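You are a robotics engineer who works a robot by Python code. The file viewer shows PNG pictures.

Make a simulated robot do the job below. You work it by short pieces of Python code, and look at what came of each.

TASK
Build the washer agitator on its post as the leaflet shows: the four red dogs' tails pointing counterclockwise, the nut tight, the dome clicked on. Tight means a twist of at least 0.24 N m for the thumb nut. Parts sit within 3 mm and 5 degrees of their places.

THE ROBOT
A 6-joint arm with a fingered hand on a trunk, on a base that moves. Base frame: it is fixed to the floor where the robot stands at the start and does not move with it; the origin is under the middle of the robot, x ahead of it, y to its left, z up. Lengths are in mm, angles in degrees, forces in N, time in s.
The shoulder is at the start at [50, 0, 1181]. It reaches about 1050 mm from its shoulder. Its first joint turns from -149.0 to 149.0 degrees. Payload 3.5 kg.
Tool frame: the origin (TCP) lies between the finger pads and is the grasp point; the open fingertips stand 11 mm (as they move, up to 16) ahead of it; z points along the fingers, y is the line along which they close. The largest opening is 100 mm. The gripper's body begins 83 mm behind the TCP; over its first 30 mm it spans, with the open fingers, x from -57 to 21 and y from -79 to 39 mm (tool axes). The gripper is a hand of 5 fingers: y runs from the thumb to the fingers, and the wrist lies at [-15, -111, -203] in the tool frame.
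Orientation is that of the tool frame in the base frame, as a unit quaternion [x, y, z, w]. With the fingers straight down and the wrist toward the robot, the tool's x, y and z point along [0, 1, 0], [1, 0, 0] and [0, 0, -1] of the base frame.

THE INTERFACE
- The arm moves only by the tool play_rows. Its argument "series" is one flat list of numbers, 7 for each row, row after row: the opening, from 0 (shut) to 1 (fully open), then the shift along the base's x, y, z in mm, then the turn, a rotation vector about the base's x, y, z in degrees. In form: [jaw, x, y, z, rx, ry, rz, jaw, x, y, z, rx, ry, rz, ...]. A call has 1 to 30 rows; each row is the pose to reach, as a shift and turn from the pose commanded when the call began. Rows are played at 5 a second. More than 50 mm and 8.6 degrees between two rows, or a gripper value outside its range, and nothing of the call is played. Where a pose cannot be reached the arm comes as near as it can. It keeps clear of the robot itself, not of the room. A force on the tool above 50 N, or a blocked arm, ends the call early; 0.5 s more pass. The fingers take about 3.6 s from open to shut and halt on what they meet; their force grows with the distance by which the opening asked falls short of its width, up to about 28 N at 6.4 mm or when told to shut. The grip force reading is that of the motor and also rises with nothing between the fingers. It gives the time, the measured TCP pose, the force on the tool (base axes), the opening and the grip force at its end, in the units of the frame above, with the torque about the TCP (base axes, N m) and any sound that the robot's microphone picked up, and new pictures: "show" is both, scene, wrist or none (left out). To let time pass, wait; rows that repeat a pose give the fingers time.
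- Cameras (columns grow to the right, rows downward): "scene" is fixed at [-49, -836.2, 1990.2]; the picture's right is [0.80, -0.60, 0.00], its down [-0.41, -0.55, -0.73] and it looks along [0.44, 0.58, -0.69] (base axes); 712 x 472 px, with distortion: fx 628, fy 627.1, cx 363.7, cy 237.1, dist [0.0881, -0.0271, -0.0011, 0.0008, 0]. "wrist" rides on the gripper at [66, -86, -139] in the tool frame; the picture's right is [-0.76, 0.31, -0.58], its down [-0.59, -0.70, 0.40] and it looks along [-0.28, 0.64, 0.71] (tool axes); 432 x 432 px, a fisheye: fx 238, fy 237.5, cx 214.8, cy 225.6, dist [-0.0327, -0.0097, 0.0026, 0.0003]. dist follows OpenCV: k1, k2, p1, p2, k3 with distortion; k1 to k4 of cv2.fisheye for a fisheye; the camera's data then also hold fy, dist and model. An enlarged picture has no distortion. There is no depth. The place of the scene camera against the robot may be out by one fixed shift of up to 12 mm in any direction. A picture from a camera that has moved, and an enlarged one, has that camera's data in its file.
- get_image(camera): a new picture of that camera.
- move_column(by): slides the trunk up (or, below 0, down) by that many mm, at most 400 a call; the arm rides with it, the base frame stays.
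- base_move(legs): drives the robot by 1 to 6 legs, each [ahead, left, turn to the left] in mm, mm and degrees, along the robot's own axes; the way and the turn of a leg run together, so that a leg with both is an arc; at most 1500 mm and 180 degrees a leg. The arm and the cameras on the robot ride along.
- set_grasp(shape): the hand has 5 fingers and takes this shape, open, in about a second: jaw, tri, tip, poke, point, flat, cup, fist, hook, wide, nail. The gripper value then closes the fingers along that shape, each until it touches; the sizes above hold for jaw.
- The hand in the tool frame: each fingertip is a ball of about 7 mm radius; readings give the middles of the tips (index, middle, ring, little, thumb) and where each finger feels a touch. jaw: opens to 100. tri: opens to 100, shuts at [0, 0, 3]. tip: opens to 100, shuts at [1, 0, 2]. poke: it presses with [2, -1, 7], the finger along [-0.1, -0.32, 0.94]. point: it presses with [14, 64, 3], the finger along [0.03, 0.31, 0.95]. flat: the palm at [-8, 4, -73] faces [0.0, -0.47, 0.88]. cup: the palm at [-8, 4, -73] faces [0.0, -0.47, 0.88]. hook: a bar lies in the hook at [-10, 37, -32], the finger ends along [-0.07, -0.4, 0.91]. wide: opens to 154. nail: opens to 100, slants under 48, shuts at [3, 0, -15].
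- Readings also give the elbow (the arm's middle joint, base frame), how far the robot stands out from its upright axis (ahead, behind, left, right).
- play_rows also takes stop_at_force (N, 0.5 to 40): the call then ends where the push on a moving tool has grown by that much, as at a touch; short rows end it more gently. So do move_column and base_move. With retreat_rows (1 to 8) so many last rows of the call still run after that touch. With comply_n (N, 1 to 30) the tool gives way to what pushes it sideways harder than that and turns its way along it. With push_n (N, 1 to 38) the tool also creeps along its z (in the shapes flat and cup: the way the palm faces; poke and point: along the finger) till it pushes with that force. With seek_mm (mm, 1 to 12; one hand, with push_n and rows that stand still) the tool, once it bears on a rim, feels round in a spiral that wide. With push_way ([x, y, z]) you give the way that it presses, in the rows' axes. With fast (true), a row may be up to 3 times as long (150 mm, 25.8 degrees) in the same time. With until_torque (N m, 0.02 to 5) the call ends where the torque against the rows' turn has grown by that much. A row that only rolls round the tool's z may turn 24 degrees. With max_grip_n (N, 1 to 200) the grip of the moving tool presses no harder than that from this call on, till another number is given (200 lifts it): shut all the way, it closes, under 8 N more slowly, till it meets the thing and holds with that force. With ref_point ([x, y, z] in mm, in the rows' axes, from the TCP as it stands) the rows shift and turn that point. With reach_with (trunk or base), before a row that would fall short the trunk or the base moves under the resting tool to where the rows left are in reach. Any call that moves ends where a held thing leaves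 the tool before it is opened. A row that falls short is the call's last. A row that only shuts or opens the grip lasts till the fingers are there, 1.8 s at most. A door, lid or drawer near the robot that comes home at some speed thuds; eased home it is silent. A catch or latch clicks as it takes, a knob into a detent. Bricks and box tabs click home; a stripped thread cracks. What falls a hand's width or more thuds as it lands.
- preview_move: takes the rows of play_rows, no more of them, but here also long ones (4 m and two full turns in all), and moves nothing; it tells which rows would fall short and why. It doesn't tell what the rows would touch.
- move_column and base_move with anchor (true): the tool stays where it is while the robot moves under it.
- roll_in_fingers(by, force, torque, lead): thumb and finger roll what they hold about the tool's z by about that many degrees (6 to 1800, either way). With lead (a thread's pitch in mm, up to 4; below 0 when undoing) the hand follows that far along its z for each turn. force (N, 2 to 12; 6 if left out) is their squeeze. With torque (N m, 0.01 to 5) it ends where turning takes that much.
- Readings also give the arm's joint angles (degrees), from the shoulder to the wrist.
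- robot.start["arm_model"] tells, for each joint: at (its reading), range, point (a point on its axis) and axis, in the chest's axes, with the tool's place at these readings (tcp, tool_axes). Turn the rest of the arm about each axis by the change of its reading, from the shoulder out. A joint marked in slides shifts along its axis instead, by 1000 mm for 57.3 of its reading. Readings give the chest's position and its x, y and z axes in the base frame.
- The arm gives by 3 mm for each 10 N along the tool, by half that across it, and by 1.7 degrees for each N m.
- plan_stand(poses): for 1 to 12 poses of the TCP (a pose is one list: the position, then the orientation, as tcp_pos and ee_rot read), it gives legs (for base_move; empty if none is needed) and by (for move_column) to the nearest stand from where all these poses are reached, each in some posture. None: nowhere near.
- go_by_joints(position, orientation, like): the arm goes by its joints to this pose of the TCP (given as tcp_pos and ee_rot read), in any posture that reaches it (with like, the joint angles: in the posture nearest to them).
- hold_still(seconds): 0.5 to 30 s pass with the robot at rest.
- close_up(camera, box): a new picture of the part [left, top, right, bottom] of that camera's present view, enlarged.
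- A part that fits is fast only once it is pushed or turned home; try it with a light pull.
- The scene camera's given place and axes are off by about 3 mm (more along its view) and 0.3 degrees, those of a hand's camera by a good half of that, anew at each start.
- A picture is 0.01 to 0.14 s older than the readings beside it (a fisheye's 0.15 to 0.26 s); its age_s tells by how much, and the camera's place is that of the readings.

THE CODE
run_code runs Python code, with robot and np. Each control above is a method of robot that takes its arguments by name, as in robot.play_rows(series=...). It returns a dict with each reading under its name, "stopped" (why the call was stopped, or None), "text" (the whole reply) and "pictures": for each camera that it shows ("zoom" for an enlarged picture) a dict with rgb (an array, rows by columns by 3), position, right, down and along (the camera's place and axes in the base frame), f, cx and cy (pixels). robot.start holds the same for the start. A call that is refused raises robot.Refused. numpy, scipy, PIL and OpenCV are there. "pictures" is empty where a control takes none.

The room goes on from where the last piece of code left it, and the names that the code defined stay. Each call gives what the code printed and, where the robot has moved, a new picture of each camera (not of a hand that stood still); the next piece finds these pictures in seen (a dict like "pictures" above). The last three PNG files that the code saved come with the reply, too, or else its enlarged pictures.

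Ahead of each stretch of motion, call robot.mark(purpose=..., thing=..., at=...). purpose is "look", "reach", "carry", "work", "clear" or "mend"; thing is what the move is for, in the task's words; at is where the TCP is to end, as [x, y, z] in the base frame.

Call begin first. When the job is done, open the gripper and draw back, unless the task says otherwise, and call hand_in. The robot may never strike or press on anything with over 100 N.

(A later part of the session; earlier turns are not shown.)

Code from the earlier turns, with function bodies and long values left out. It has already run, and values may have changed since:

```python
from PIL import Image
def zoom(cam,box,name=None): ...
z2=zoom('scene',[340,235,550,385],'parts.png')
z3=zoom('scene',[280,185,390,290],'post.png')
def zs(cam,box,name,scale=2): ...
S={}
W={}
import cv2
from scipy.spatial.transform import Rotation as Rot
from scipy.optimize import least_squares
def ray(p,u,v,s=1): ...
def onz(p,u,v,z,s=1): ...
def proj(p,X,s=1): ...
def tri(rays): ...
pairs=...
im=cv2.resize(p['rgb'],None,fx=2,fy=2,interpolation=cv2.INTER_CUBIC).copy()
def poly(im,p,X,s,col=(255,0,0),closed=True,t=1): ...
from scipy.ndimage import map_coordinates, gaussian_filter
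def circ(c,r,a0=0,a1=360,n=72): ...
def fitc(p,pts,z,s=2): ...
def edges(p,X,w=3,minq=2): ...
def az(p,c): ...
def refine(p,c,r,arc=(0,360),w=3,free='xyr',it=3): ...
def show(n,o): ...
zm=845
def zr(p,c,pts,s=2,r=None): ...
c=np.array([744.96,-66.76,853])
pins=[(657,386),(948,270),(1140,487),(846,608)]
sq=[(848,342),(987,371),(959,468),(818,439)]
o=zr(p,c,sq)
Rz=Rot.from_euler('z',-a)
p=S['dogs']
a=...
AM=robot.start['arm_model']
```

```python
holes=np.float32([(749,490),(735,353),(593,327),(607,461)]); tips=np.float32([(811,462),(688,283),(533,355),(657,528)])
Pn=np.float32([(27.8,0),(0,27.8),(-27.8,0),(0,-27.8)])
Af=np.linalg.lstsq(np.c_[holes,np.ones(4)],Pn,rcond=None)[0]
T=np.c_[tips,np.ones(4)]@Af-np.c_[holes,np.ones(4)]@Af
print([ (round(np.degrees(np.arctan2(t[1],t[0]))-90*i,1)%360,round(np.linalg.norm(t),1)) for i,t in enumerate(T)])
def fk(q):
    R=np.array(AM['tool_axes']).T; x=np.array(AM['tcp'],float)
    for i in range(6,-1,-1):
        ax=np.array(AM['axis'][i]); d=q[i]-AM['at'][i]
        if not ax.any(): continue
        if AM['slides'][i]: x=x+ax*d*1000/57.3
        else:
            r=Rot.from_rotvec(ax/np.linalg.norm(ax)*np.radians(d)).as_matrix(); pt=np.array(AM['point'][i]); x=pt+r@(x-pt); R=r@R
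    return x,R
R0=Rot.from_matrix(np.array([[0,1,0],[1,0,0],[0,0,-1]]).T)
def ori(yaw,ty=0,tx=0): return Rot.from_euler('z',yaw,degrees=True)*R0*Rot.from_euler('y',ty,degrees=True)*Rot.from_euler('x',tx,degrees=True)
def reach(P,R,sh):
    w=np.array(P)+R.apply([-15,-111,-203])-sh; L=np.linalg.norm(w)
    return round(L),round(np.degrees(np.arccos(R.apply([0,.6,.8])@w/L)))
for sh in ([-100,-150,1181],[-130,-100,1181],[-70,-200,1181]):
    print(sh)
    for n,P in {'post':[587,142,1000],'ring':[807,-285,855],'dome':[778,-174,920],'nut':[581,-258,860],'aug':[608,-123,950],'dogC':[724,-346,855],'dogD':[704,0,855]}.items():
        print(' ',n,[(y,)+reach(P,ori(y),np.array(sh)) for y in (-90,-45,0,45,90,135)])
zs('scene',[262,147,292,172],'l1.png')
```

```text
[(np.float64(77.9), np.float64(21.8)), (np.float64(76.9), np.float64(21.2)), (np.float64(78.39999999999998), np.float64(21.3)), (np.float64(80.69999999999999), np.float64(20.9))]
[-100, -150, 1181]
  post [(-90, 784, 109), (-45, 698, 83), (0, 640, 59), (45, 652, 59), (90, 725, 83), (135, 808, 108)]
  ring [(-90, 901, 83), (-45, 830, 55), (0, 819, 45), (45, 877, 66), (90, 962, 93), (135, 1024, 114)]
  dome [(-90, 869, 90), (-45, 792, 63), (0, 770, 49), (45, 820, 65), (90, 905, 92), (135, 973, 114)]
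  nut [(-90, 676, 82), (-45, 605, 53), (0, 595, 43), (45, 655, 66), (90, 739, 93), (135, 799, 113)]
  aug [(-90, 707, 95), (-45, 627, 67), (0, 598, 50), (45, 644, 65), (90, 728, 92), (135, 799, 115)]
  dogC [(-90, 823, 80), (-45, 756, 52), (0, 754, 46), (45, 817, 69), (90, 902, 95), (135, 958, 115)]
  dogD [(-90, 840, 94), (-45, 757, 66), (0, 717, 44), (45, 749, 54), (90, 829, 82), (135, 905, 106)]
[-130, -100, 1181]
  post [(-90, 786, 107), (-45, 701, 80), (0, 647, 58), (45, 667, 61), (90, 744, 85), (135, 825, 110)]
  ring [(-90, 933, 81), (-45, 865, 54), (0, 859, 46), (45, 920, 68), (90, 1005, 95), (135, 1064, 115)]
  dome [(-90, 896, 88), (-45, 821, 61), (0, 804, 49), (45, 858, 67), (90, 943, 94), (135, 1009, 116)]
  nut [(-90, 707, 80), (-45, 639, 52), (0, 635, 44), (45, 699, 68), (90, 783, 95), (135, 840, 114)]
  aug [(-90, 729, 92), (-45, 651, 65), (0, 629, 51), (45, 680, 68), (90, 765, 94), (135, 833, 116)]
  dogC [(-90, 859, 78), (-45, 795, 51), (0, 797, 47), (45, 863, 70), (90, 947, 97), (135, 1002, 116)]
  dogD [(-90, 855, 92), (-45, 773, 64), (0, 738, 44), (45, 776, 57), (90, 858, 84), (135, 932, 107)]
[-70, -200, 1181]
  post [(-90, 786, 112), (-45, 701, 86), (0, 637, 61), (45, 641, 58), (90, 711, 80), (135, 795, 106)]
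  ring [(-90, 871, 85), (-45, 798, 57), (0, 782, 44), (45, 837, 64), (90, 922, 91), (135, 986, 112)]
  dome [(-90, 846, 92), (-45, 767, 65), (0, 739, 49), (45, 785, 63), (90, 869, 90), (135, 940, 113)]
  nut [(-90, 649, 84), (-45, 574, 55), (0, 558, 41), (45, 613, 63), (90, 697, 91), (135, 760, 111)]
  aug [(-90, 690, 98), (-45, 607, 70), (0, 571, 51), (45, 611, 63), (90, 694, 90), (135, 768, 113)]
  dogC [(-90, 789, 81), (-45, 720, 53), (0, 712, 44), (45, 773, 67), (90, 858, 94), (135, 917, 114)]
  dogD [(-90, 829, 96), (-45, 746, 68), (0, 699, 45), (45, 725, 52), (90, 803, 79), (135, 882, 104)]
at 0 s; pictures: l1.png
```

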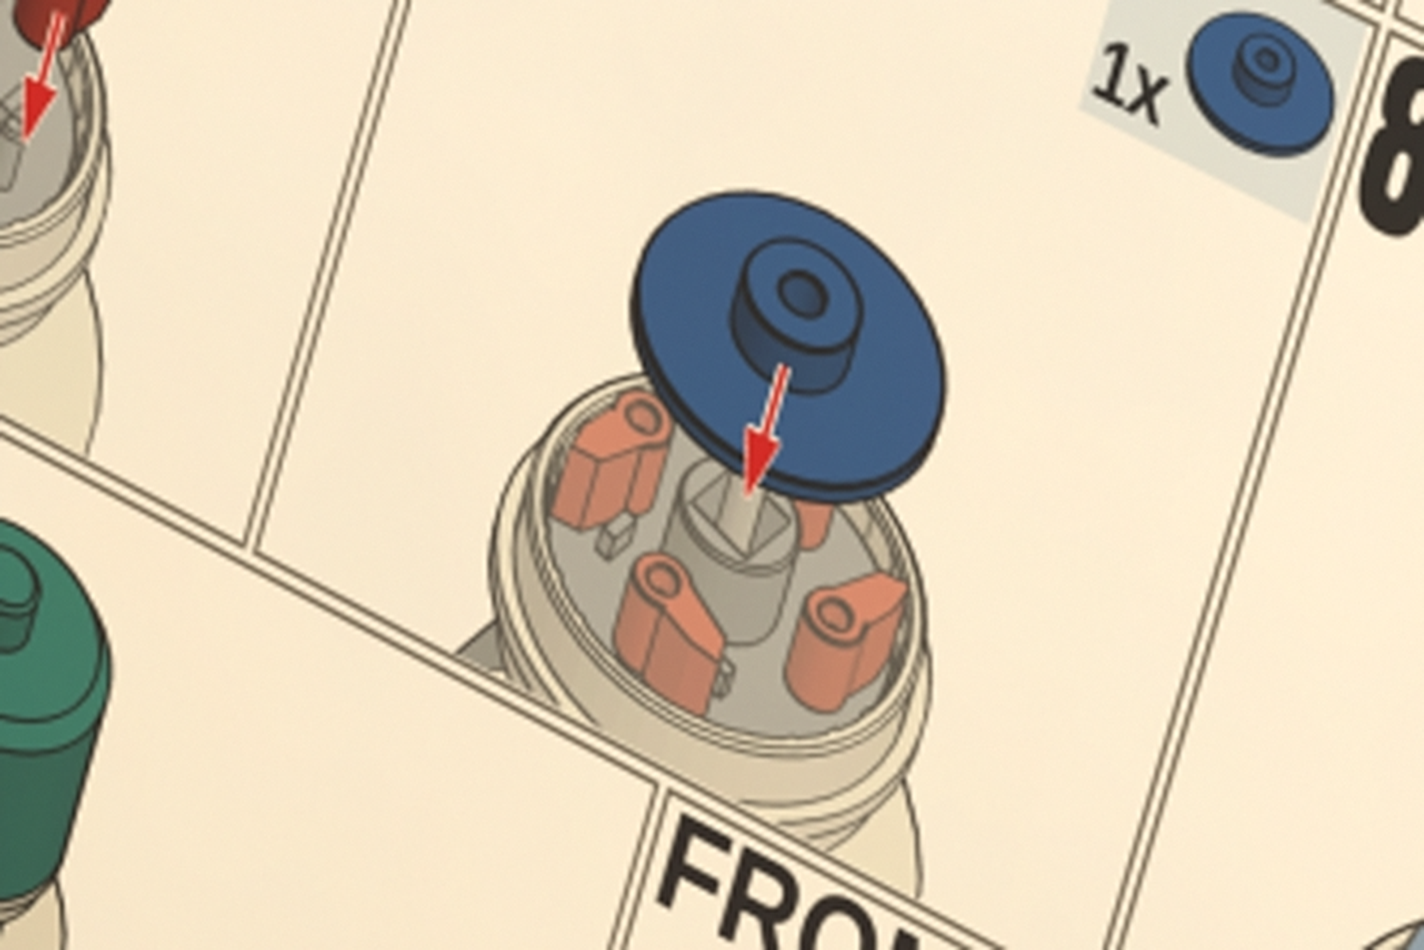

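```python
LOG=[]
def rep(r,keys=('t','tcp_pos','ee_rot','ft_force','torque','width','grasp_force','stopped')):
    global last
    last=r; LOG.append(r)
    skip=('elbow','trunk','stands','chest','robot x','shape','joint')
    print('; '.join(l for l in r['text'].split('\n') if not l.startswith(skip)))
    return r
robot.mark(purpose='reach',thing='black ring',at=[807,-285,860])
r=robot.base_move(legs=[[-180,-120,0]]); print(r['text'])
r=rep(robot.set_grasp(shape='tip'))
```

```text
t: 2.1
tcp_pos: [169.7, -634.5, 1142.9]
ee_rot: [0.708, 0.706, 0.001, 0.0]
ft_force: [-0.7, 0.5, -0.6]
torque: [-0.01, 0.01, 0.02]
width: 99.9
grasp_force: 0.0
shape: jaw
fingertips: [[5.2, 55.5, -0.4], [-11.0, 57.1, 3.4], [-28.2, 57.3, -0.1], [-43.2, 53.2, -21.9], [0.3, -58.5, 2.7]]
joint angles: [70.1, 106.3, 0.0, 6.2, 34.5, -91.5, -64.5]
elbow: [24.1, -559.7, 1317.2]
trunk travel left (down, up): [-676.0, 34.0]
robot x, y, heading: [-182.9, -119.5, -0.4]
stands out: [423.0, 338.0, 310.0, 581.0]
chest position: [-182.9, -118.0, 1179.8]
chest axes: [[1.0, -0.0029, 0.0015], [0.0029, 1.0, 0.0006], [-0.0015, -0.0006, 1.0]]
t: 3.0; tcp_pos: [169.3, -632.7, 1142.4]; ee_rot: [0.708, 0.706, 0.001, 0.0]; ft_force: [-0.3, 0.2, 0.3]; torque: [0.01, -0.04, -0.01]; width: 99.7; grasp_force: 0.1; fingertips: [[1.4, 54.8, -0.9], [-8.8, -11.1, -30.0], [-24.6, -15.2, -35.4], [-34.9, -13.0, -40.4], [0.3, -58.5, 2.7]]
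at 3 s; pictures: scene, wrist
```

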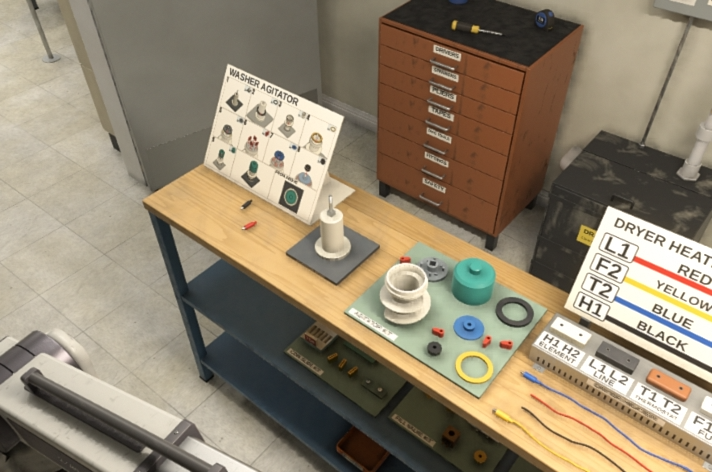

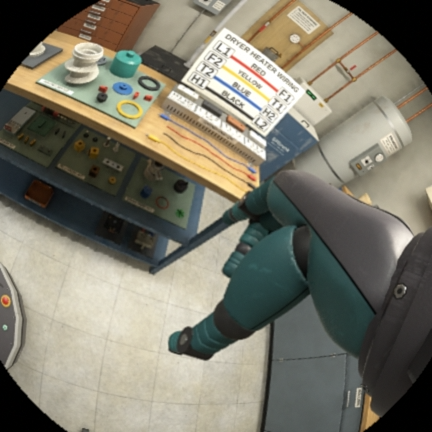

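```python
def cur(): return np.array(last['tcp_pos'],float),Rot.from_quat(last['ee_rot'])
JAW=1.0
def path_rows(wps,R1=None,jaw=None,step=42,astep=7.5,blend=40,rspan=(0,1),jspan=(0,.8)):
    P0,Q0=cur(); pts=[P0]+[np.array(w,float) for w in wps]
    dense=[pts[0]]
    for i in range(1,len(pts)-1):
        a,b,c=pts[i-1:i+2]; la,lc=np.linalg.norm(a-b),np.linalg.norm(c-b)
        A=b+(a-b)/la*min(blend,la/2); C=b+(c-b)/lc*min(blend,lc/2)
        dense+=[(1-t)**2*A+2*t*(1-t)*b+t*t*C for t in np.linspace(0,1,12)]
    dense=np.array(dense+[pts[-1]]); s=np.r_[0,np.cumsum(np.linalg.norm(np.diff(dense,axis=0),axis=1)+1e-9)]
    rv=np.degrees((R1*Q0.inv()).as_rotvec()) if R1 is not None else np.zeros(3)
    need=max(s[-1]/step,np.linalg.norm(rv)/astep/(rspan[1]-rspan[0]),1e-3)
    for n in range(1,200):
        w=np.array([min(1,(i+1)/2.5,(n-i)/3) for i in range(n)])
        if w.sum()>=need: break
    f=np.cumsum(w)/w.sum(); j1=JAW if jaw is None else jaw
    cl=lambda t,sp:min(1,max(0,(t-sp[0])/(sp[1]-sp[0])))
    return [[JAW+(j1-JAW)*cl(t,jspan)]+[np.interp(t*s[-1],s,dense[:,k])-P0[k] for k in range(3)]+list(rv*cl(t,rspan)) for t in f]
def flat(rows): return [round(float(x),4) for r in rows for x in r]
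def play(rows,**kw):
    global JAW
    r=robot.play_rows(series=flat(rows),**kw); JAW=rows[-1][0]; return rep(r)
def go(wps,R1=None,jaw=None,kw={},check=True,**k):
    rows=path_rows(wps,R1,jaw,**k)
    assert len(rows)<=30,len(rows)
    if check:
        t=robot.preview_move(series=flat(rows))['text']
        if PV_OK not in t: print(t); raise Exception('preview')
    return play(rows,**kw)
rows=path_rows([[490,-530,1095],[730,-320,1000]],ori(0),blend=150); print(len(rows),robot.preview_move(series=flat(rows))['text'])
```

```text
18 every row is in reach
fingertips at the last pose, as now bent (base frame): [[786.0, -320.0, 1002.0], [720.0, -330.0, 1031.0], [716.0, -345.0, 1037.0], [718.0, -356.0, 1042.0], [673.0, -321.0, 998.0]]
at 3 s; pictures: scene, wrist
```

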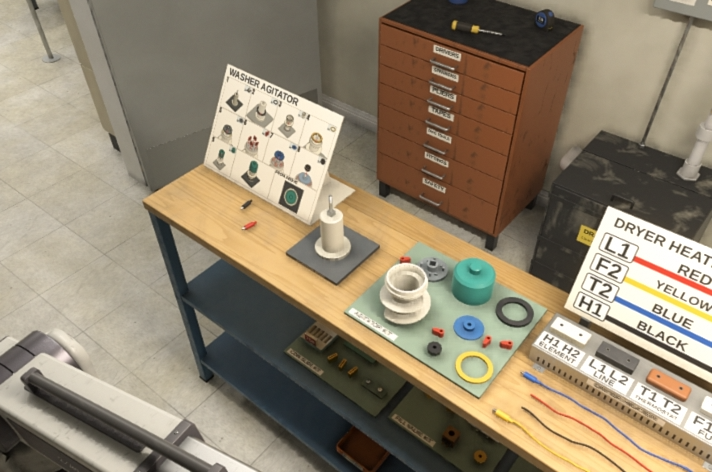

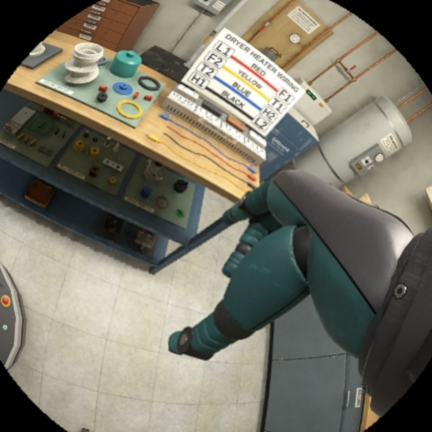

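```python
PV_OK='every row is in reach'
S['yel']=zoom('scene',[440,340,510,387]); S['dogs2']=zoom('scene',[420,305,520,372])
W['d']=zoom('wrist',[60,35,165,130]); W['d']['rd']=last
for k in 'abc': W[k]['rd']=robot.start
r=rep(robot.set_grasp(shape='tri'))
r=go([[490,-520,1095],[690,-340,1005]],ori(0),blend=150)
```

```text
t: 3.9; tcp_pos: [169.3, -632.7, 1142.4]; ee_rot: [0.708, 0.706, 0.001, 0.0]; ft_force: [1.0, 0.0, -0.6]; torque: [-0.01, 0.0, 0.03]; width: 97.1; grasp_force: 0.1; fingertips: [[7.7, 56.1, 0.0], [-8.8, 51.1, 3.9], [-23.3, -15.1, -39.7], [-33.3, -15.9, -48.5], [0.3, -58.5, 2.7]]
t: 7.7; tcp_pos: [691.5, -340.5, 1005.5]; ee_rot: [0.708, 0.706, 0.0, 0.0]; ft_force: [-0.1, -0.5, -0.7]; torque: [-0.03, -0.04, 0.04]; width: 99.9; grasp_force: 0.1; fingertips: [[8.3, 56.5, -0.3], [-9.0, 56.7, 4.2], [-23.3, -15.1, -39.7], [-33.3, -15.9, -48.5], [0.3, -58.5, 2.7]]
at 8 s; pictures: scene, wrist, 031_zoom.png, 032_zoom.png, 033_zoom.png
```

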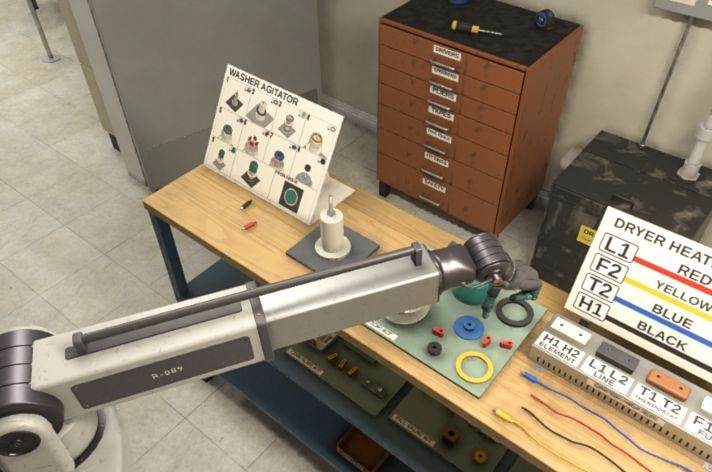

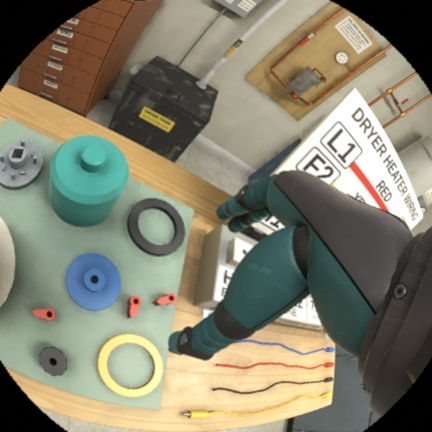

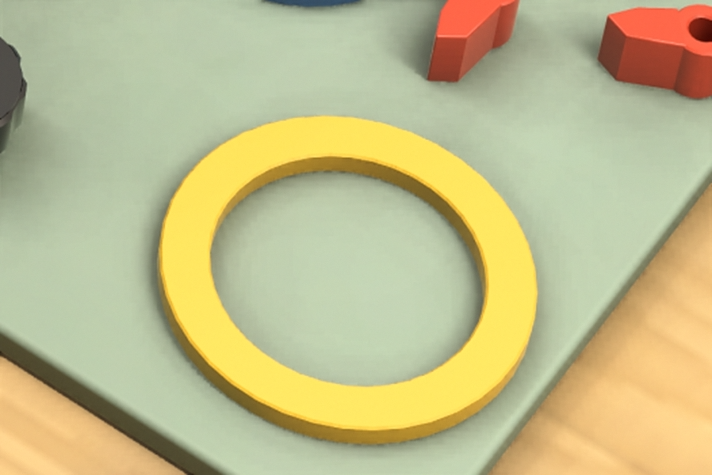

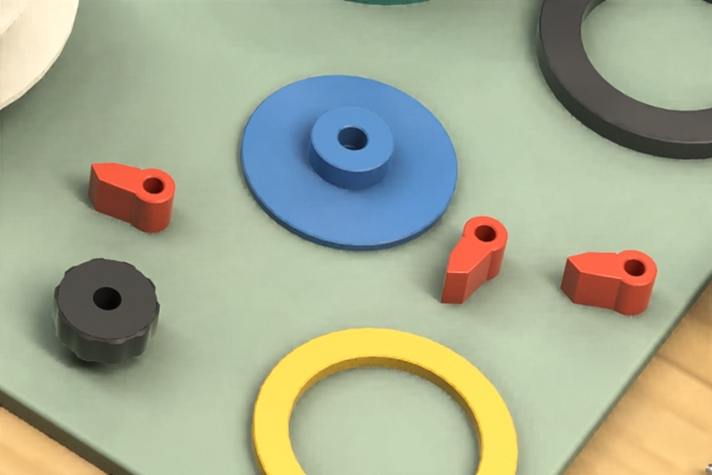

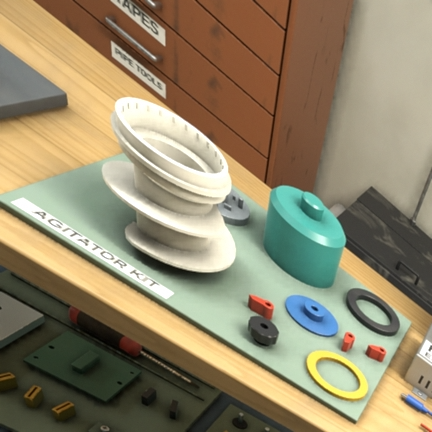

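```python
def rawproj(p,X):
    X=np.atleast_2d(X)-p['position']; x,y,z=X@p['right'],X@p['down'],X@p['along']; k=p['dist']
    if p['model']=='fisheye':
        rr=np.hypot(x,y); th=np.arctan2(rr,z); td=th*(1+k[0]*th**2+k[1]*th**4+k[2]*th**6+k[3]*th**8)
        return np.c_[p['cx']+p['f']*td*x/rr,p['cy']+p['fy']*td*y/rr]
    x,y=x/z,y/z; r2=x*x+y*y; d=1+k[0]*r2+k[1]*r2*r2
    return np.c_[p['cx']+p['f']*(x*d+2*k[2]*x*y+k[3]*(r2+2*x*x)),p['cy']+p['fy']*(y*d+k[2]*(r2+2*y*y)+2*k[3]*x*y)]
RAW={}
def fresh():
    for c in ('scene','wrist'): RAW[c]=robot.get_image(camera=c)['pictures'][c]
def zat(cam,c,rad,name=None,s=None):
    p=RAW[cam]; c=np.array(c,float); uv=rawproj(p,c)[0]; h=p['f']*rad/np.linalg.norm(c-p['position'])
    H,Wd=p['rgb'].shape[:2]; hx=h*Wd/H
    box=[max(0,uv[0]-hx),max(0,uv[1]-h),min(Wd,uv[0]+hx),min(H,uv[1]+h)]
    r=robot.close_up(camera=cam,box=[int(round(b)) for b in box]); q=r['pictures']['zoom']; q['cam']=cam; q['rd']=last
    if name: sv(q,name,s)
    return q
def sv(q,name,s=None,curves=(),pts=()):
    s=s or 2
    im=cv2.resize(q['rgb'],None,fx=s,fy=s,interpolation=cv2.INTER_CUBIC).copy()
    for X in curves: poly(im,q,X,s,(255,0,255),False)
    for E in pts:
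        for e in E: cv2.circle(im,tuple(np.round(((e+.5)*s-.5)*16).astype(int).tolist()),16,(0,0,255),-1,cv2.LINE_AA,4)
    if name: Image.fromarray(im).save(name)
    return im
fresh()
G={'ring':([806.8,-285.5,853.5],43.2),'yel':([623.8,-339.6,849.5],40.1),'blue':([690.5,-254.6,848],34.9),'dogA':([625.3,-231.1,860],3.45),'dogB':([696.3,-308.2,860],3.45),'dogC':([724,-346,860],3.45),'nut':([581,-258,865],4.4),'dome':([778,-174.4,913],43.1),'cam':([745,-66.8,853],39.4)}
V1={k:zat('wrist',c,max(r+15,35)) for k,(c,r) in G.items()}
ims=[sv(V1[k],None,1,[circ(*G[k])]) for k in G]
Image.fromarray(np.vstack([np.hstack(ims[i:i+3]) for i in (0,3,6)])).save('l1.png')
print(RAW['wrist']['position'],V1['ring']['position'])
```

```text
[ 605.7 -273.8 1145.4] [ 605.7 -273.8 1145.4]
at 8 s; pictures: l1.png
```

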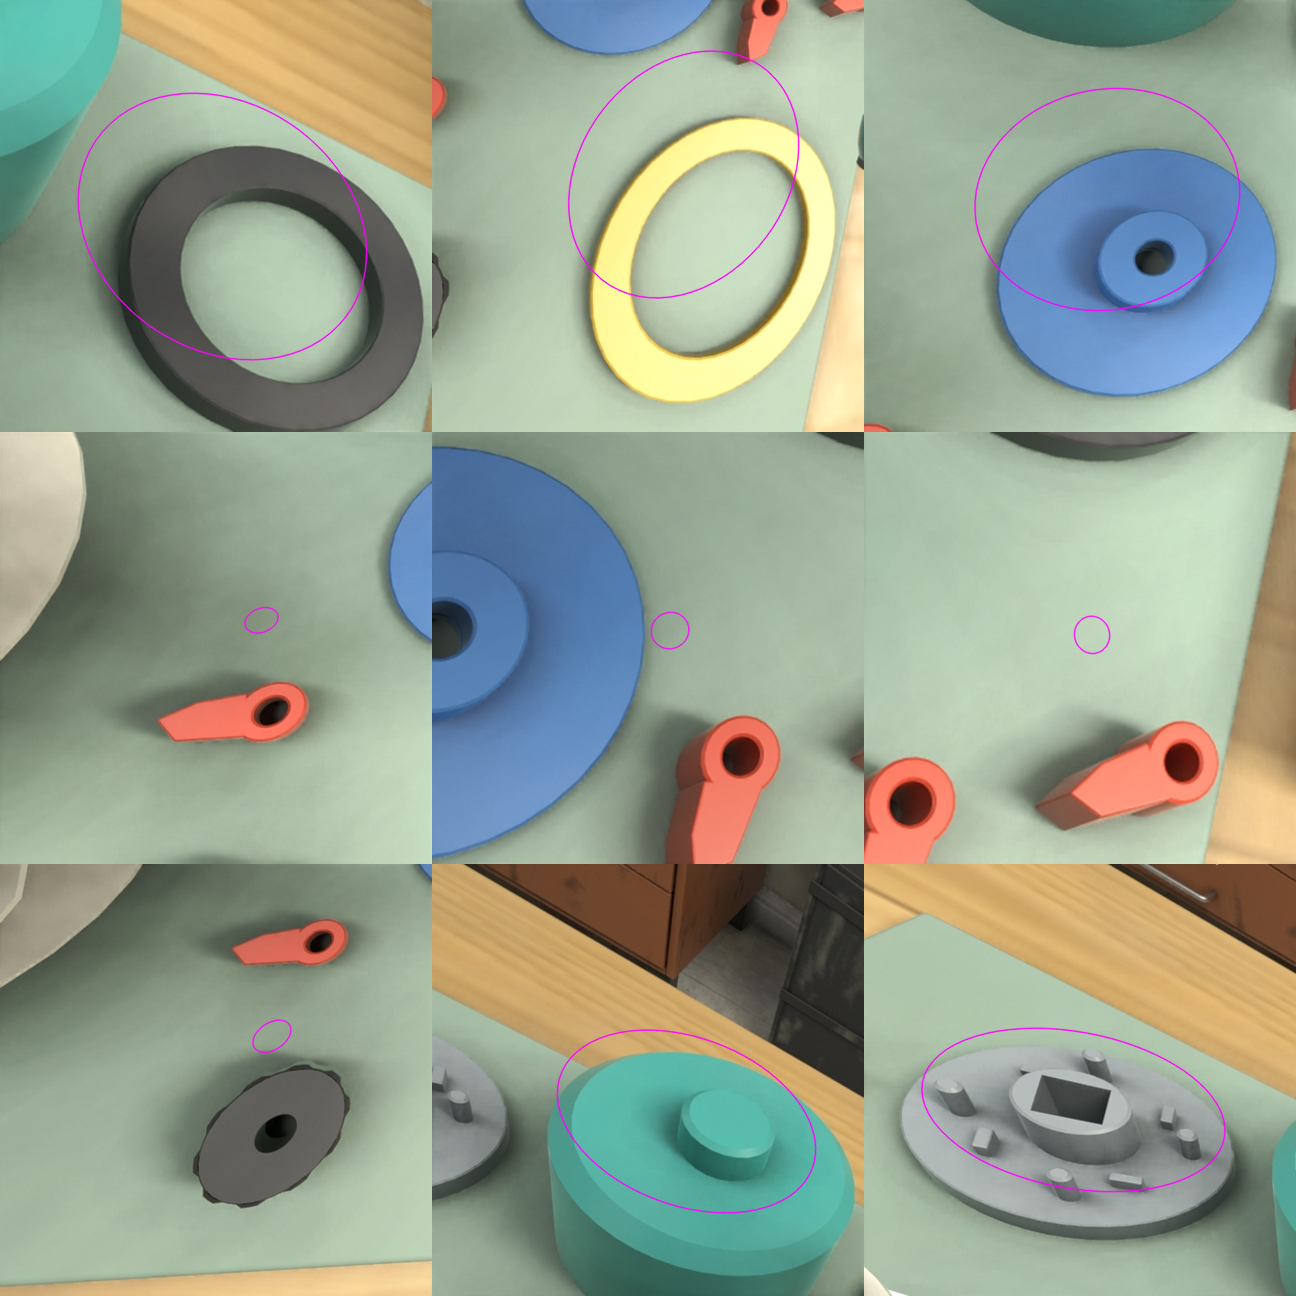

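```python
for q in list(S.values())+[z2,z3]: q['cam']='scene'
for q in W.values(): q['cam']='wrist'
CAL={'scene':np.zeros(6),'wrist':np.zeros(6)}
def cal(q,C=None,dp=None):
    d=(C or CAL)[q['cam']]; M=np.stack([q['right'],q['down'],q['along']],1)
    U,_,Vt=np.linalg.svd(M); M=U@Vt
    M2=M@Rot.from_rotvec(np.radians(d[3:])).as_matrix(); o=dict(q)
    o['position']=q['position']+M@d[:3]+(0 if dp is None else dp); o['right'],o['down'],o['along']=M2.T
    return o
def px(u,v,s=1): return np.array([(u+.5)/s-.5,(v+.5)/s-.5])
PO=[]
for k,(a,b) in pairs.items(): PO+=[(k,S['dogs'],px(*a,2)),(k,W['b'],px(*b,3))]
for k,uv in {'dogA':(272,712-432),'dogB':(741-432,756-432),'dogC':(1183-864,761-432),'blue':(1154-864,258),'nut':(276,1133-864)}.items(): PO.append((k,V1[k],px(*uv)))
PO+=[('knob',V1['dome'],px(725-432,1122-864)),('knob',S['ring'],px(411,139,2)),('camh',V1['cam'],px(1070-864,1100-864)),('camh',S['cam'],px(903,405,2))]
names=sorted({k for k,_,_ in PO})
def res(x):
    C={'scene':x[:6],'wrist':x[6:12]}; X=x[12:].reshape(-1,3); out=[x[:3]/7,x[3:6]/.25,x[6:9]/1.7,x[9:12]/.17]
    for k,q,uv in PO:
        qq=cal(q,C); P=X[names.index(k)]; out.append((proj(qq,P)[0]-uv)/q['f']*((P-qq['position'])@qq['along'])/.3)
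    return np.concatenate(out)
x0=np.r_[np.zeros(12),np.concatenate([tri([ray(q,*uv) for kk,q,uv in PO if kk==k])[0] for k in names])]
o=least_squares(res,x0); print(o.x[:12],o.fun[12:].std()); 
sd=np.sqrt(np.diag(np.linalg.inv(o.jac.T@o.jac)))
for k,X,s_ in zip(names,o.x[12:].reshape(-1,3),sd[12:].reshape(-1,3)): print(k,X,s_)
CAL={'scene':o.x[:6],'wrist':o.x[6:12]}; PX=dict(zip(names,o.x[12:].reshape(-1,3)))
```

```text
[  3.01   3.42 -14.48  -0.1   -0.14  -0.03  -0.7   -0.47   0.32   0.11  -0.12  -0.13] 0.6667107281166842
blue [ 671.77 -273.68  879.27] [1.72 1.77 2.02]
camh [724.31 -88.85 892.09] [2.22 2.88 3.51]
dogA [ 607.52 -250.49  880.71] [1.71 1.79 1.92]
dogB [ 677.58 -326.8   880.63] [1.73 1.78 1.97]
dogC [ 705.05 -364.17  880.67] [1.74 1.79 1.97]
knob [ 758.91 -192.65  946.45] [2.8  2.08 3.41]
nut [ 564.29 -276.6   884.96] [1.73 1.8  1.85]
at 8 s; pictures: none, as the robot has not moved
```

```python
q=cal(S['ring']); c,r_=fitc(q,[(665,680),(860,528),(1134,735),(930,886)],873.5); c=show('ring',refine(q,c,r_))
robot.mark(purpose='reach',thing='black ring',at=[c[0],c[1],877])
r=go([[c[0]-10,c[1]-4,950],[c[0],c[1],905]],ori(0))
fresh()
G={'ring':(c,42.5),'ringin':(c,29),'blue':(PX['blue'],4.75),'dogA':(PX['dogA'],3.4),'dogB':(PX['dogB'],3.4),'dogC':(PX['dogC'],3.4),'knob':(PX['knob'],11.9)}
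print({k:rawproj(RAW['wrist'],v[0]) for k,v in G.items()})
```

```text
ring [ 786.51 -303.86  873.5 ] D 85.13 res 0.05
would fall short: row 4, 5, 6 (row 4: joint 3 at its end (1 is at the shoulder); short by 11.0 mm and 0.0 degrees; no clear posture reaches the last pose from here; it does with the base 100.0 mm ahead and 0.0 to the left; with reach_with the robot looks for a place from which the rows are in reach)
fingertips at the last pose, as now bent (base frame): [[842.0, -295.0, 905.0], [843.0, -313.0, 901.0], [771.0, -327.0, 945.0], [771.0, -337.0, 953.0], [728.0, -304.0, 902.0]]
Traceback (most recent call last):
  File "code17", line 3, in <module>
    r=go([[c[0]-10,c[1]-4,950],[c[0],c[1],905]],ori(0))
  File "code13", line 28, in go
    if PV_OK not in t: print(t); raise Exception('preview')
                                 ^^^^^^^^^^^^^^^^^^^^^^^^^^
Exception: preview
at 8 s; pictures: scene, wrist
```

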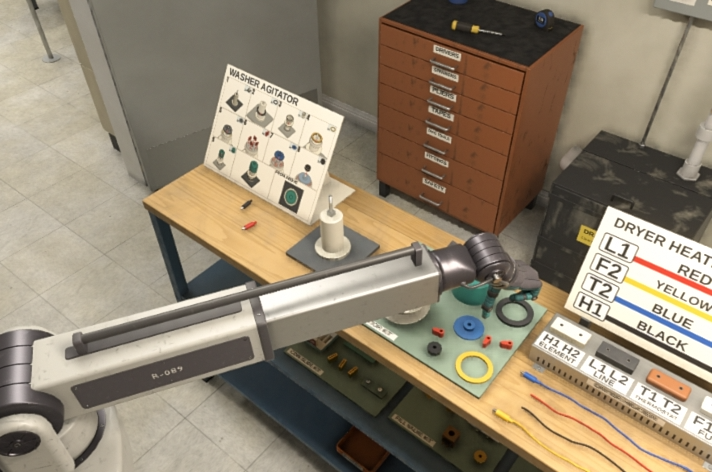

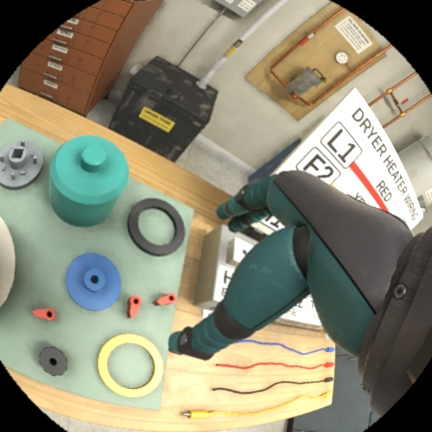

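```python
r=robot.base_move(legs=[[80,0,0]]); rep(r); print(r['chest position'])
r=go([[c[0],c[1]-4,950],[c[0],c[1],905]],ori(0))
fresh()
G={'ring':(c,42.5),'ringin':(c,29),'blue':(PX['blue'],4.75),'dogA':(PX['dogA'],3.4),'dogB':(PX['dogB'],3.4),'dogC':(PX['dogC'],3.4),'knob':(PX['knob'],11.9)}
print({k:rawproj(RAW['wrist'],v[0]) for k,v in G.items()})
```

```text
t: 9.2; tcp_pos: [772.3, -339.9, 1006.0]; ee_rot: [0.708, 0.706, 0.0, 0.0]; ft_force: [0.0, 0.1, -0.3]; torque: [0.01, 0.0, 0.01]; width: 99.9; grasp_force: 0.0; fingertips: [[8.3, 56.5, -0.3], [-9.0, 56.7, 4.2], [-23.3, -15.1, -39.7], [-33.3, -15.9, -48.5], [0.3, -58.5, 2.7]]
[-99.3, -116.1, 1180.5]
t: 10.7; tcp_pos: [787.8, -304.0, 903.3]; ee_rot: [0.708, 0.706, 0.001, 0.001]; ft_force: [-0.1, 0.2, 0.4]; torque: [-0.03, 0.01, -0.02]; width: 99.9; grasp_force: 0.1; fingertips: [[8.3, 56.5, -0.3], [-9.0, 56.7, 4.2], [-23.3, -15.1, -39.7], [-33.3, -15.9, -48.5], [0.3, -58.5, 2.7]]
{'ring': array([[187.58, 280.86]]), 'ringin': array([[187.58, 280.86]]), 'blue': array([[ 95.91, 390.56]]), 'dogA': array([[ 38.5 , 440.31]]), 'dogB': array([[166.98, 411.2 ]]), 'dogC': array([[217.58, 393.66]]), 'knob': array([[ 62.59, 167.03]])}
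at 11 s; pictures: scene, wrist
```

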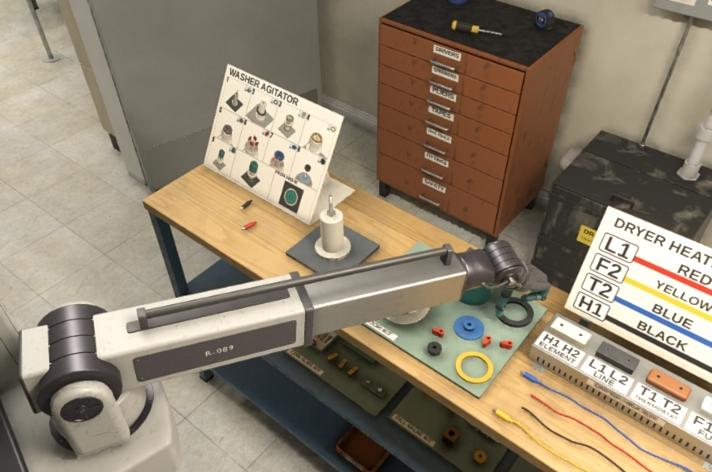

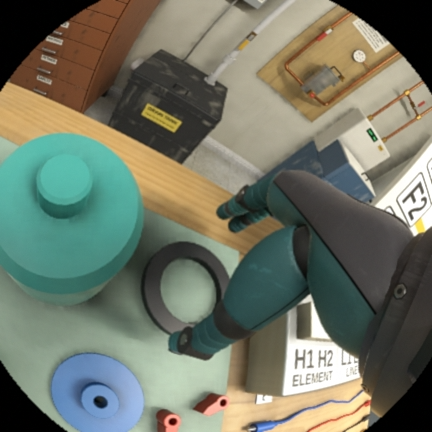

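```python
V2={k:zat('wrist',c_,rad) for k,c_,rad in [('ring',c,55),('blue',PX['blue'],30),('dogB',PX['dogB'],18),('dogC',PX['dogC'],25),('dome',PX['knob']-[0,0,15],55)]}
# circles: name -> [object, z, r]
OBJ={'ring':c[:2],'yel':np.array([606.,-357.]),'blue':PX['blue'][:2],'dogA':PX['dogA'][:2],'dogB':PX['dogB'][:2],'dogC':PX['dogC'][:2],'nut':PX['nut'][:2],'dome':PX['knob'][:2],'cam':PX['camh'][:2]}
q=cal(S['yel']); OBJ['yel']=show('yel',refine(q,*fitc(q,[(160,255),(330,116),(537,290),(360,430)],870,1)))[:2]
CI={'ring_o':['ring',873.5,42.55],'ring_i':['ring',873.5,29.05],'yel_o':['yel',870,39.5],'yel_i':['yel',870,29],'blue_o':['blue',869,34.4],'blue_h':['blue',879.3,4.76],'dogA':['dogA',880.7,3.4],'dogB':['dogB',880.6,3.4],'dogC':['dogC',880.7,3.4],'nut':['nut',885,4.33],'dome_t':['dome',930,42.5],'dome_k':['dome',946.45,11.9],'cam_o':['cam',875,38.85]}
EO=[]
def addE(k,q,arc=(0,360),w=4,tol=.6):
    ob,z,r=CI[k]; qq=cal(q); c_,r_,m,E=refine(qq,np.r_[OBJ[ob],z],r,arc=arc,w=w)
    d=np.array([np.linalg.norm(onz(qq,*e,z)[:2]-c_[:2])-r_ for e in E]); E=E[abs(d)<max(.12,3*m)]
    EO.append((k,q,E)); print(k,q['cam'],(c_[:2]-OBJ[ob]).round(2),round(r_-r,2),round(m,2),len(E)); return E
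for k,qs in {'ring_o':[S['ring'],W['b'],V1['ring'],V2['ring']],'ring_i':[S['ring'],W['b'],V1['ring'],V2['ring']],'yel_o':[S['yel'],W['b'],V1['yel']],'yel_i':[S['yel'],W['b'],V1['yel']],'blue_o':[S['dogs'],W['b'],V1['blue']],'blue_h':[S['dogs'],W['b'],V1['blue'],V2['blue']],'dogA':[S['dogs'],W['b'],V1['dogA']],'dogB':[S['dogs'],W['b'],V1['dogB'],V2['dogB']],'dogC':[S['dogs'],W['b'],V1['dogC'],V2['dogC']],'nut':[S['dogs'],W['b'],V1['nut']],'dome_t':[S['ring'],V1['dome'],V2['dome']],'dome_k':[S['ring'],V1['dome'],V2['dome']],'cam_o':[S['cam'],V1['cam']]}.items():
    for q in qs: addE(k,q,w=2.5 if q is W['b'] else 4)
ims=[sv(cal(q),None,1,[circ(np.r_[OBJ[CI[k][0]],CI[k][1]],CI[k][2]) for k,qq,E in EO if qq is q],[E for k,qq,E in EO if qq is q]) for q in list(V2.values())+[W['b']]]
Image.fromarray(np.vstack([np.hstack(ims[i:i+3]) for i in (0,3)])).save('l1.png')
```

```text
yel [ 605.83 -357.93  870.  ] D 79.5 res 0.05
ring_o scene [ 0.   -0.01] 0.01 0.06 59
ring_o wrist [ 0.07 -0.59] 0.06 0.12 58
ring_o wrist [ 0.37 -0.33] 0.07 0.05 48
ring_o wrist [0.13 0.09] 0.31 0.18 17
ring_i scene [ 0.03 -0.02] 0.01 0.06 65
ring_i wrist [-0.06 -0.68] -0.13 0.12 55
ring_i wrist [ 0.36 -0.38] 0.06 0.05 56
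ring_i wrist [ 0.03 -0.06] 0.2 0.1 13
yel_o scene [-0.  0.] 0.25 0.06 67
yel_o wrist [ 0.12 -0.07] 0.34 0.08 70
yel_o wrist [-0.06 -0.12] 0.0 0.05 59
yel_i scene [ 0.01 -0.  ] 0.06 0.06 67
yel_i wrist [ 0.14 -0.05] 0.07 0.07 71
yel_i wrist [ 0.05 -0.06] 0.27 0.05 67
blue_o scene [-0.18 -0.13] 0.01 0.06 62
blue_o wrist [-0.15 -0.07] 0.01 0.1 63
blue_o wrist [0.63 0.12] -0.26 0.08 63
blue_h scene [-0.3 -0.2] -0.06 0.05 72
blue_h wrist [-0.18 -0.16] -0.21 0.09 69
blue_h wrist [0.17 0.03] 0.0 0.04 58
blue_h wrist [0.04 0.77] 0.01 0.24 29
dogA scene [-0.2  -0.09] -0.15 0.03 69
dogA wrist [0.23 0.28] -0.24 0.07 65
dogA wrist [0.3  0.18] 0.03 0.08 58
dogB scene [-0.02  0.11] -0.14 0.05 72
dogB wrist [ 0.18 -0.18] -0.32 0.07 70
dogB wrist [0.1  0.02] -0.13 0.02 72
dogB wrist [-0.28  0.32] -0.13 0.07 30
dogC scene [-0.09  0.26] -0.14 0.05 72
dogC wrist [-0.03 -0.21] -0.37 0.09 66
dogC wrist [-0.01  0.13] -0.12 0.02 72
dogC wrist [ 0.36 -0.15] 0.11 0.1 36
nut scene [-0.07 -0.23] 0.0 0.02 72
nut wrist [0.21 0.2 ] -0.1 0.06 68
nut wrist [-0.01  0.1 ] 0.04 0.03 72
dome_t scene [1.12 0.15] 0.14 0.06 61
dome_t wrist [ 1.79 -0.35] 0.6 0.06 65
dome_t wrist [-0.93 -1.68] -0.07 0.17 20
dome_k scene [0.94 0.02] 0.24 0.06 64
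dome_k wrist [ 1.75 -0.4 ] 0.37 0.06 59
dome_k wrist [-2.61 -3.18] 0.98 0.06 65
cam_o scene [-0.49 -0.46] 0.05 0.09 43
cam_o wrist [ 0.32 -0.34] 0.3 0.07 57
at 11 s; pictures: l1.png
```

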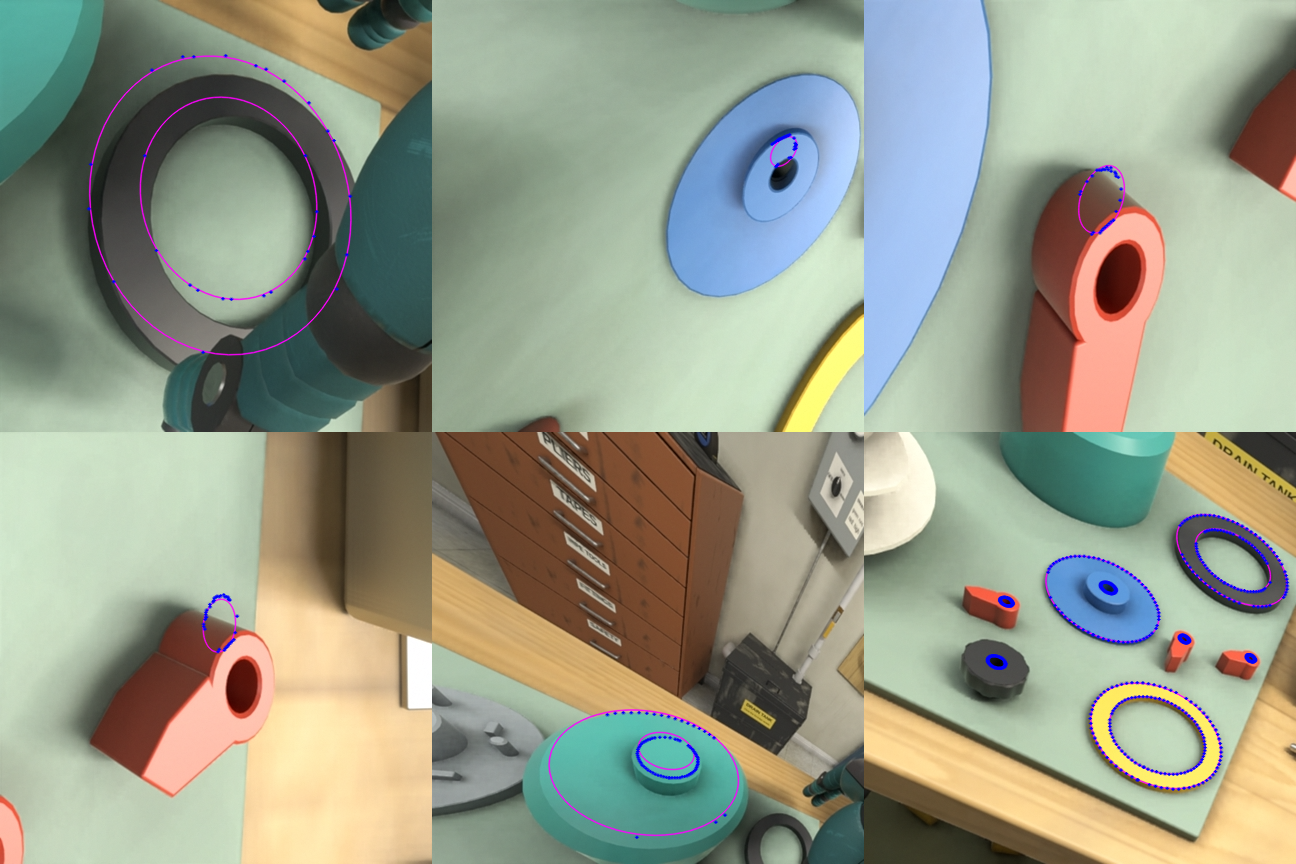

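```python
EO=[e for e in EO if not any(e[1] is q for q in V2.values())]
for q in W.values(): q['stand']=0
W['d']['stand']=1
for q in V1.values(): q['stand']=1
d=np.mean([onz(cal(V2['dogB']),1119-864,278,880.6)[:2]-OBJ['dogB'],onz(cal(V2['dogC']),242,686-432,880.7)[:2]-OBJ['dogC']],0); print(d)
for k in OBJ: OBJ[k]=OBJ[k]+d
for k,q in [('ring_o','ring'),('ring_i','ring'),('blue_h','blue'),('blue_o','blue'),('dogB','dogB'),('dogC','dogC'),('dome_t','dome'),('dome_k','dome')]: addE(k,V2[q],w=6)
STAND=np.zeros((2,3))
_cal=cal
def cal(q,C=None,dp=None,ST=None):
    o=_cal(q,C)
    if dp is not None:
        r=Rot.from_rotvec(np.radians(dp[3:])); o['position']=o['position']+dp[:3]
        for k in('right','down','along'): o[k]=r.apply(o[k])
    if 'stand' in q:
        s=(STAND if ST is None else ST)[q['stand']]; r=Rot.from_euler('z',s[2],degrees=True)
        o['position']=r.apply(o['position'])+[s[0],s[1],0]
        for k in('right','down','along'): o[k]=r.apply(o[k])
    return o
def backz(q,E,z):
    D=q['along']+np.outer((E[:,0]-q['cx'])/q['f'],q['right'])+np.outer((E[:,1]-q['cy'])/q['f'],q['down'])
    return q['position']+D*((z-q['position'][2])/D[:,2])[:,None]
EXTRA=[]
def BA(verbose=True):
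    global CAL,STAND
    on=sorted({CI[k][0] for k,_,_ in EO}); cn=sorted({k for k,_,_ in EO}); vn=sorted({tuple(q['position']) for _,q,_ in EO if q['cam']=='wrist'})
    n1=18+2*len(on); n2=n1+2*len(cn)
    def res(x):
        C={'scene':x[:6],'wrist':x[6:12]}; ST=x[12:18].reshape(2,3); O=dict(zip(on,x[18:n1].reshape(-1,2))); K=dict(zip(cn,x[n1:n2].reshape(-1,2))); DP=x[n2:].reshape(-1,6)
        out=[x[:3]/9,x[3:6]/.3,x[6:9]/1.5,x[9:12]/.17,(ST/[5,5,.3]).ravel(),(DP/[.3,.3,.3,.05,.05,.05]).ravel()]; cache={}
        for k,q,E in EO:
            if id(q) not in cache: cache[id(q)]=cal(q,C,DP[vn.index(tuple(q['position']))] if q['cam']=='wrist' else None,ST)
            X=backz(cache[id(q)],E,K[k][0]); e=np.linalg.norm(X[:,:2]-O[CI[k][0]],axis=1)-K[k][1]
            out.append(e/(.1*np.sqrt(len(E)/3)))
        for f in EXTRA: out.append(np.atleast_1d(f(C,O,K)))
        return np.concatenate(out)
    x0=np.r_[CAL['scene'],CAL['wrist'],STAND.ravel(),np.concatenate([OBJ[k] for k in on]),np.concatenate([CI[k][1:] for k in cn]),np.zeros(6*len(vn))]
    o=least_squares(res,x0); x=o.x; sd=np.sqrt(np.diag(np.linalg.pinv(o.jac.T@o.jac)))
    CAL={'scene':x[:6],'wrist':x[6:12]}; STAND=x[12:18].reshape(2,3)
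    for k,v in zip(on,x[18:n1].reshape(-1,2)): OBJ[k]=v
    for k,v in zip(cn,x[n1:n2].reshape(-1,2)): CI[k][1:]=list(v)
    if verbose:
        print('cost',round(2*o.cost,1),CAL,'sd',sd[6:12],'stand',STAND.ravel()); print(x[n2:].reshape(-1,6))
        print({k:OBJ[k].round(1).tolist() for k in on},sd[18:20]); print({k:(round(float(CI[k][1]),1),round(float(CI[k][2]),2)) for k in cn},sd[n1])
BA()
ims=[sv(cal(q),None,1,[circ(np.r_[OBJ[CI[k][0]],CI[k][1]],CI[k][2]) for k,qq,E in EO if qq is q],[E for k,qq,E in EO if qq is q]) for q in list(V2.values())+[W['b']]]
Image.fromarray(np.vstack([np.hstack(ims[i:i+3]) for i in (0,3)])).save('l1.png')
```

```text
[-6.37 -7.15]
ring_o wrist [2.85 0.91] 0.5 0.1 46
ring_i wrist [2.47 0.86] 0.62 0.07 50
blue_h wrist [0.17 2.08] 0.2 0.06 69
blue_o wrist [-0.24  2.12] 0.43 0.1 65
dogB wrist [-0.36  0.04] 0.41 0.05 61
dogC wrist [ 0.34 -0.75] 0.44 0.03 69
dome_t wrist [3.35 3.77] 2.54 0.08 59
dome_k wrist [2.37 2.93] 2.69 0.14 55
cost 1187.4 {'scene': array([ 6.24, -2.35, 16.74, -0.5 , -0.04,  0.17]), 'wrist': array([ 0.2 ,  0.29, -0.38, -0.32,  0.  , -0.26])} sd [1.48 1.48 1.48 0.09 0.08 0.11] stand [ 6.01  2.02  0.21 -3.78 -4.72  0.14]
[[ 0.02  0.01 -0.63  0.   -0.04  0.  ]
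 [-0.01 -0.02  0.8   0.03 -0.03  0.01]
 [-0.02  0.   -0.16 -0.06  0.09 -0.01]]
{'blue': [665.2, -278.9], 'cam': [715.6, -100.9], 'dogA': [602.6, -256.3], 'dogB': [670.3, -330.6], 'dogC': [696.8, -366.8], 'dome': [748.8, -202.1], 'nut': [560.6, -281.7], 'ring': [776.4, -308.8], 'yel': [600.7, -360.7]} [1.52 1.52]
{'blue_h': (888.2, 4.57), 'blue_o': (878.3, 33.24), 'cam_o': (884.3, 37.67), 'dogA': (890.5, 3.16), 'dogB': (890.6, 3.23), 'dogC': (890.7, 3.23), 'dome_k': (956.1, 12.19), 'dome_t': (940.6, 40.92), 'nut': (895.1, 4.17), 'ring_i': (882.6, 28.09), 'ring_o': (882.7, 41.11), 'yel_i': (880.8, 28.19), 'yel_o': (880.8, 38.42)} 1.62797328524485
at 11 s; pictures: l1.png
```

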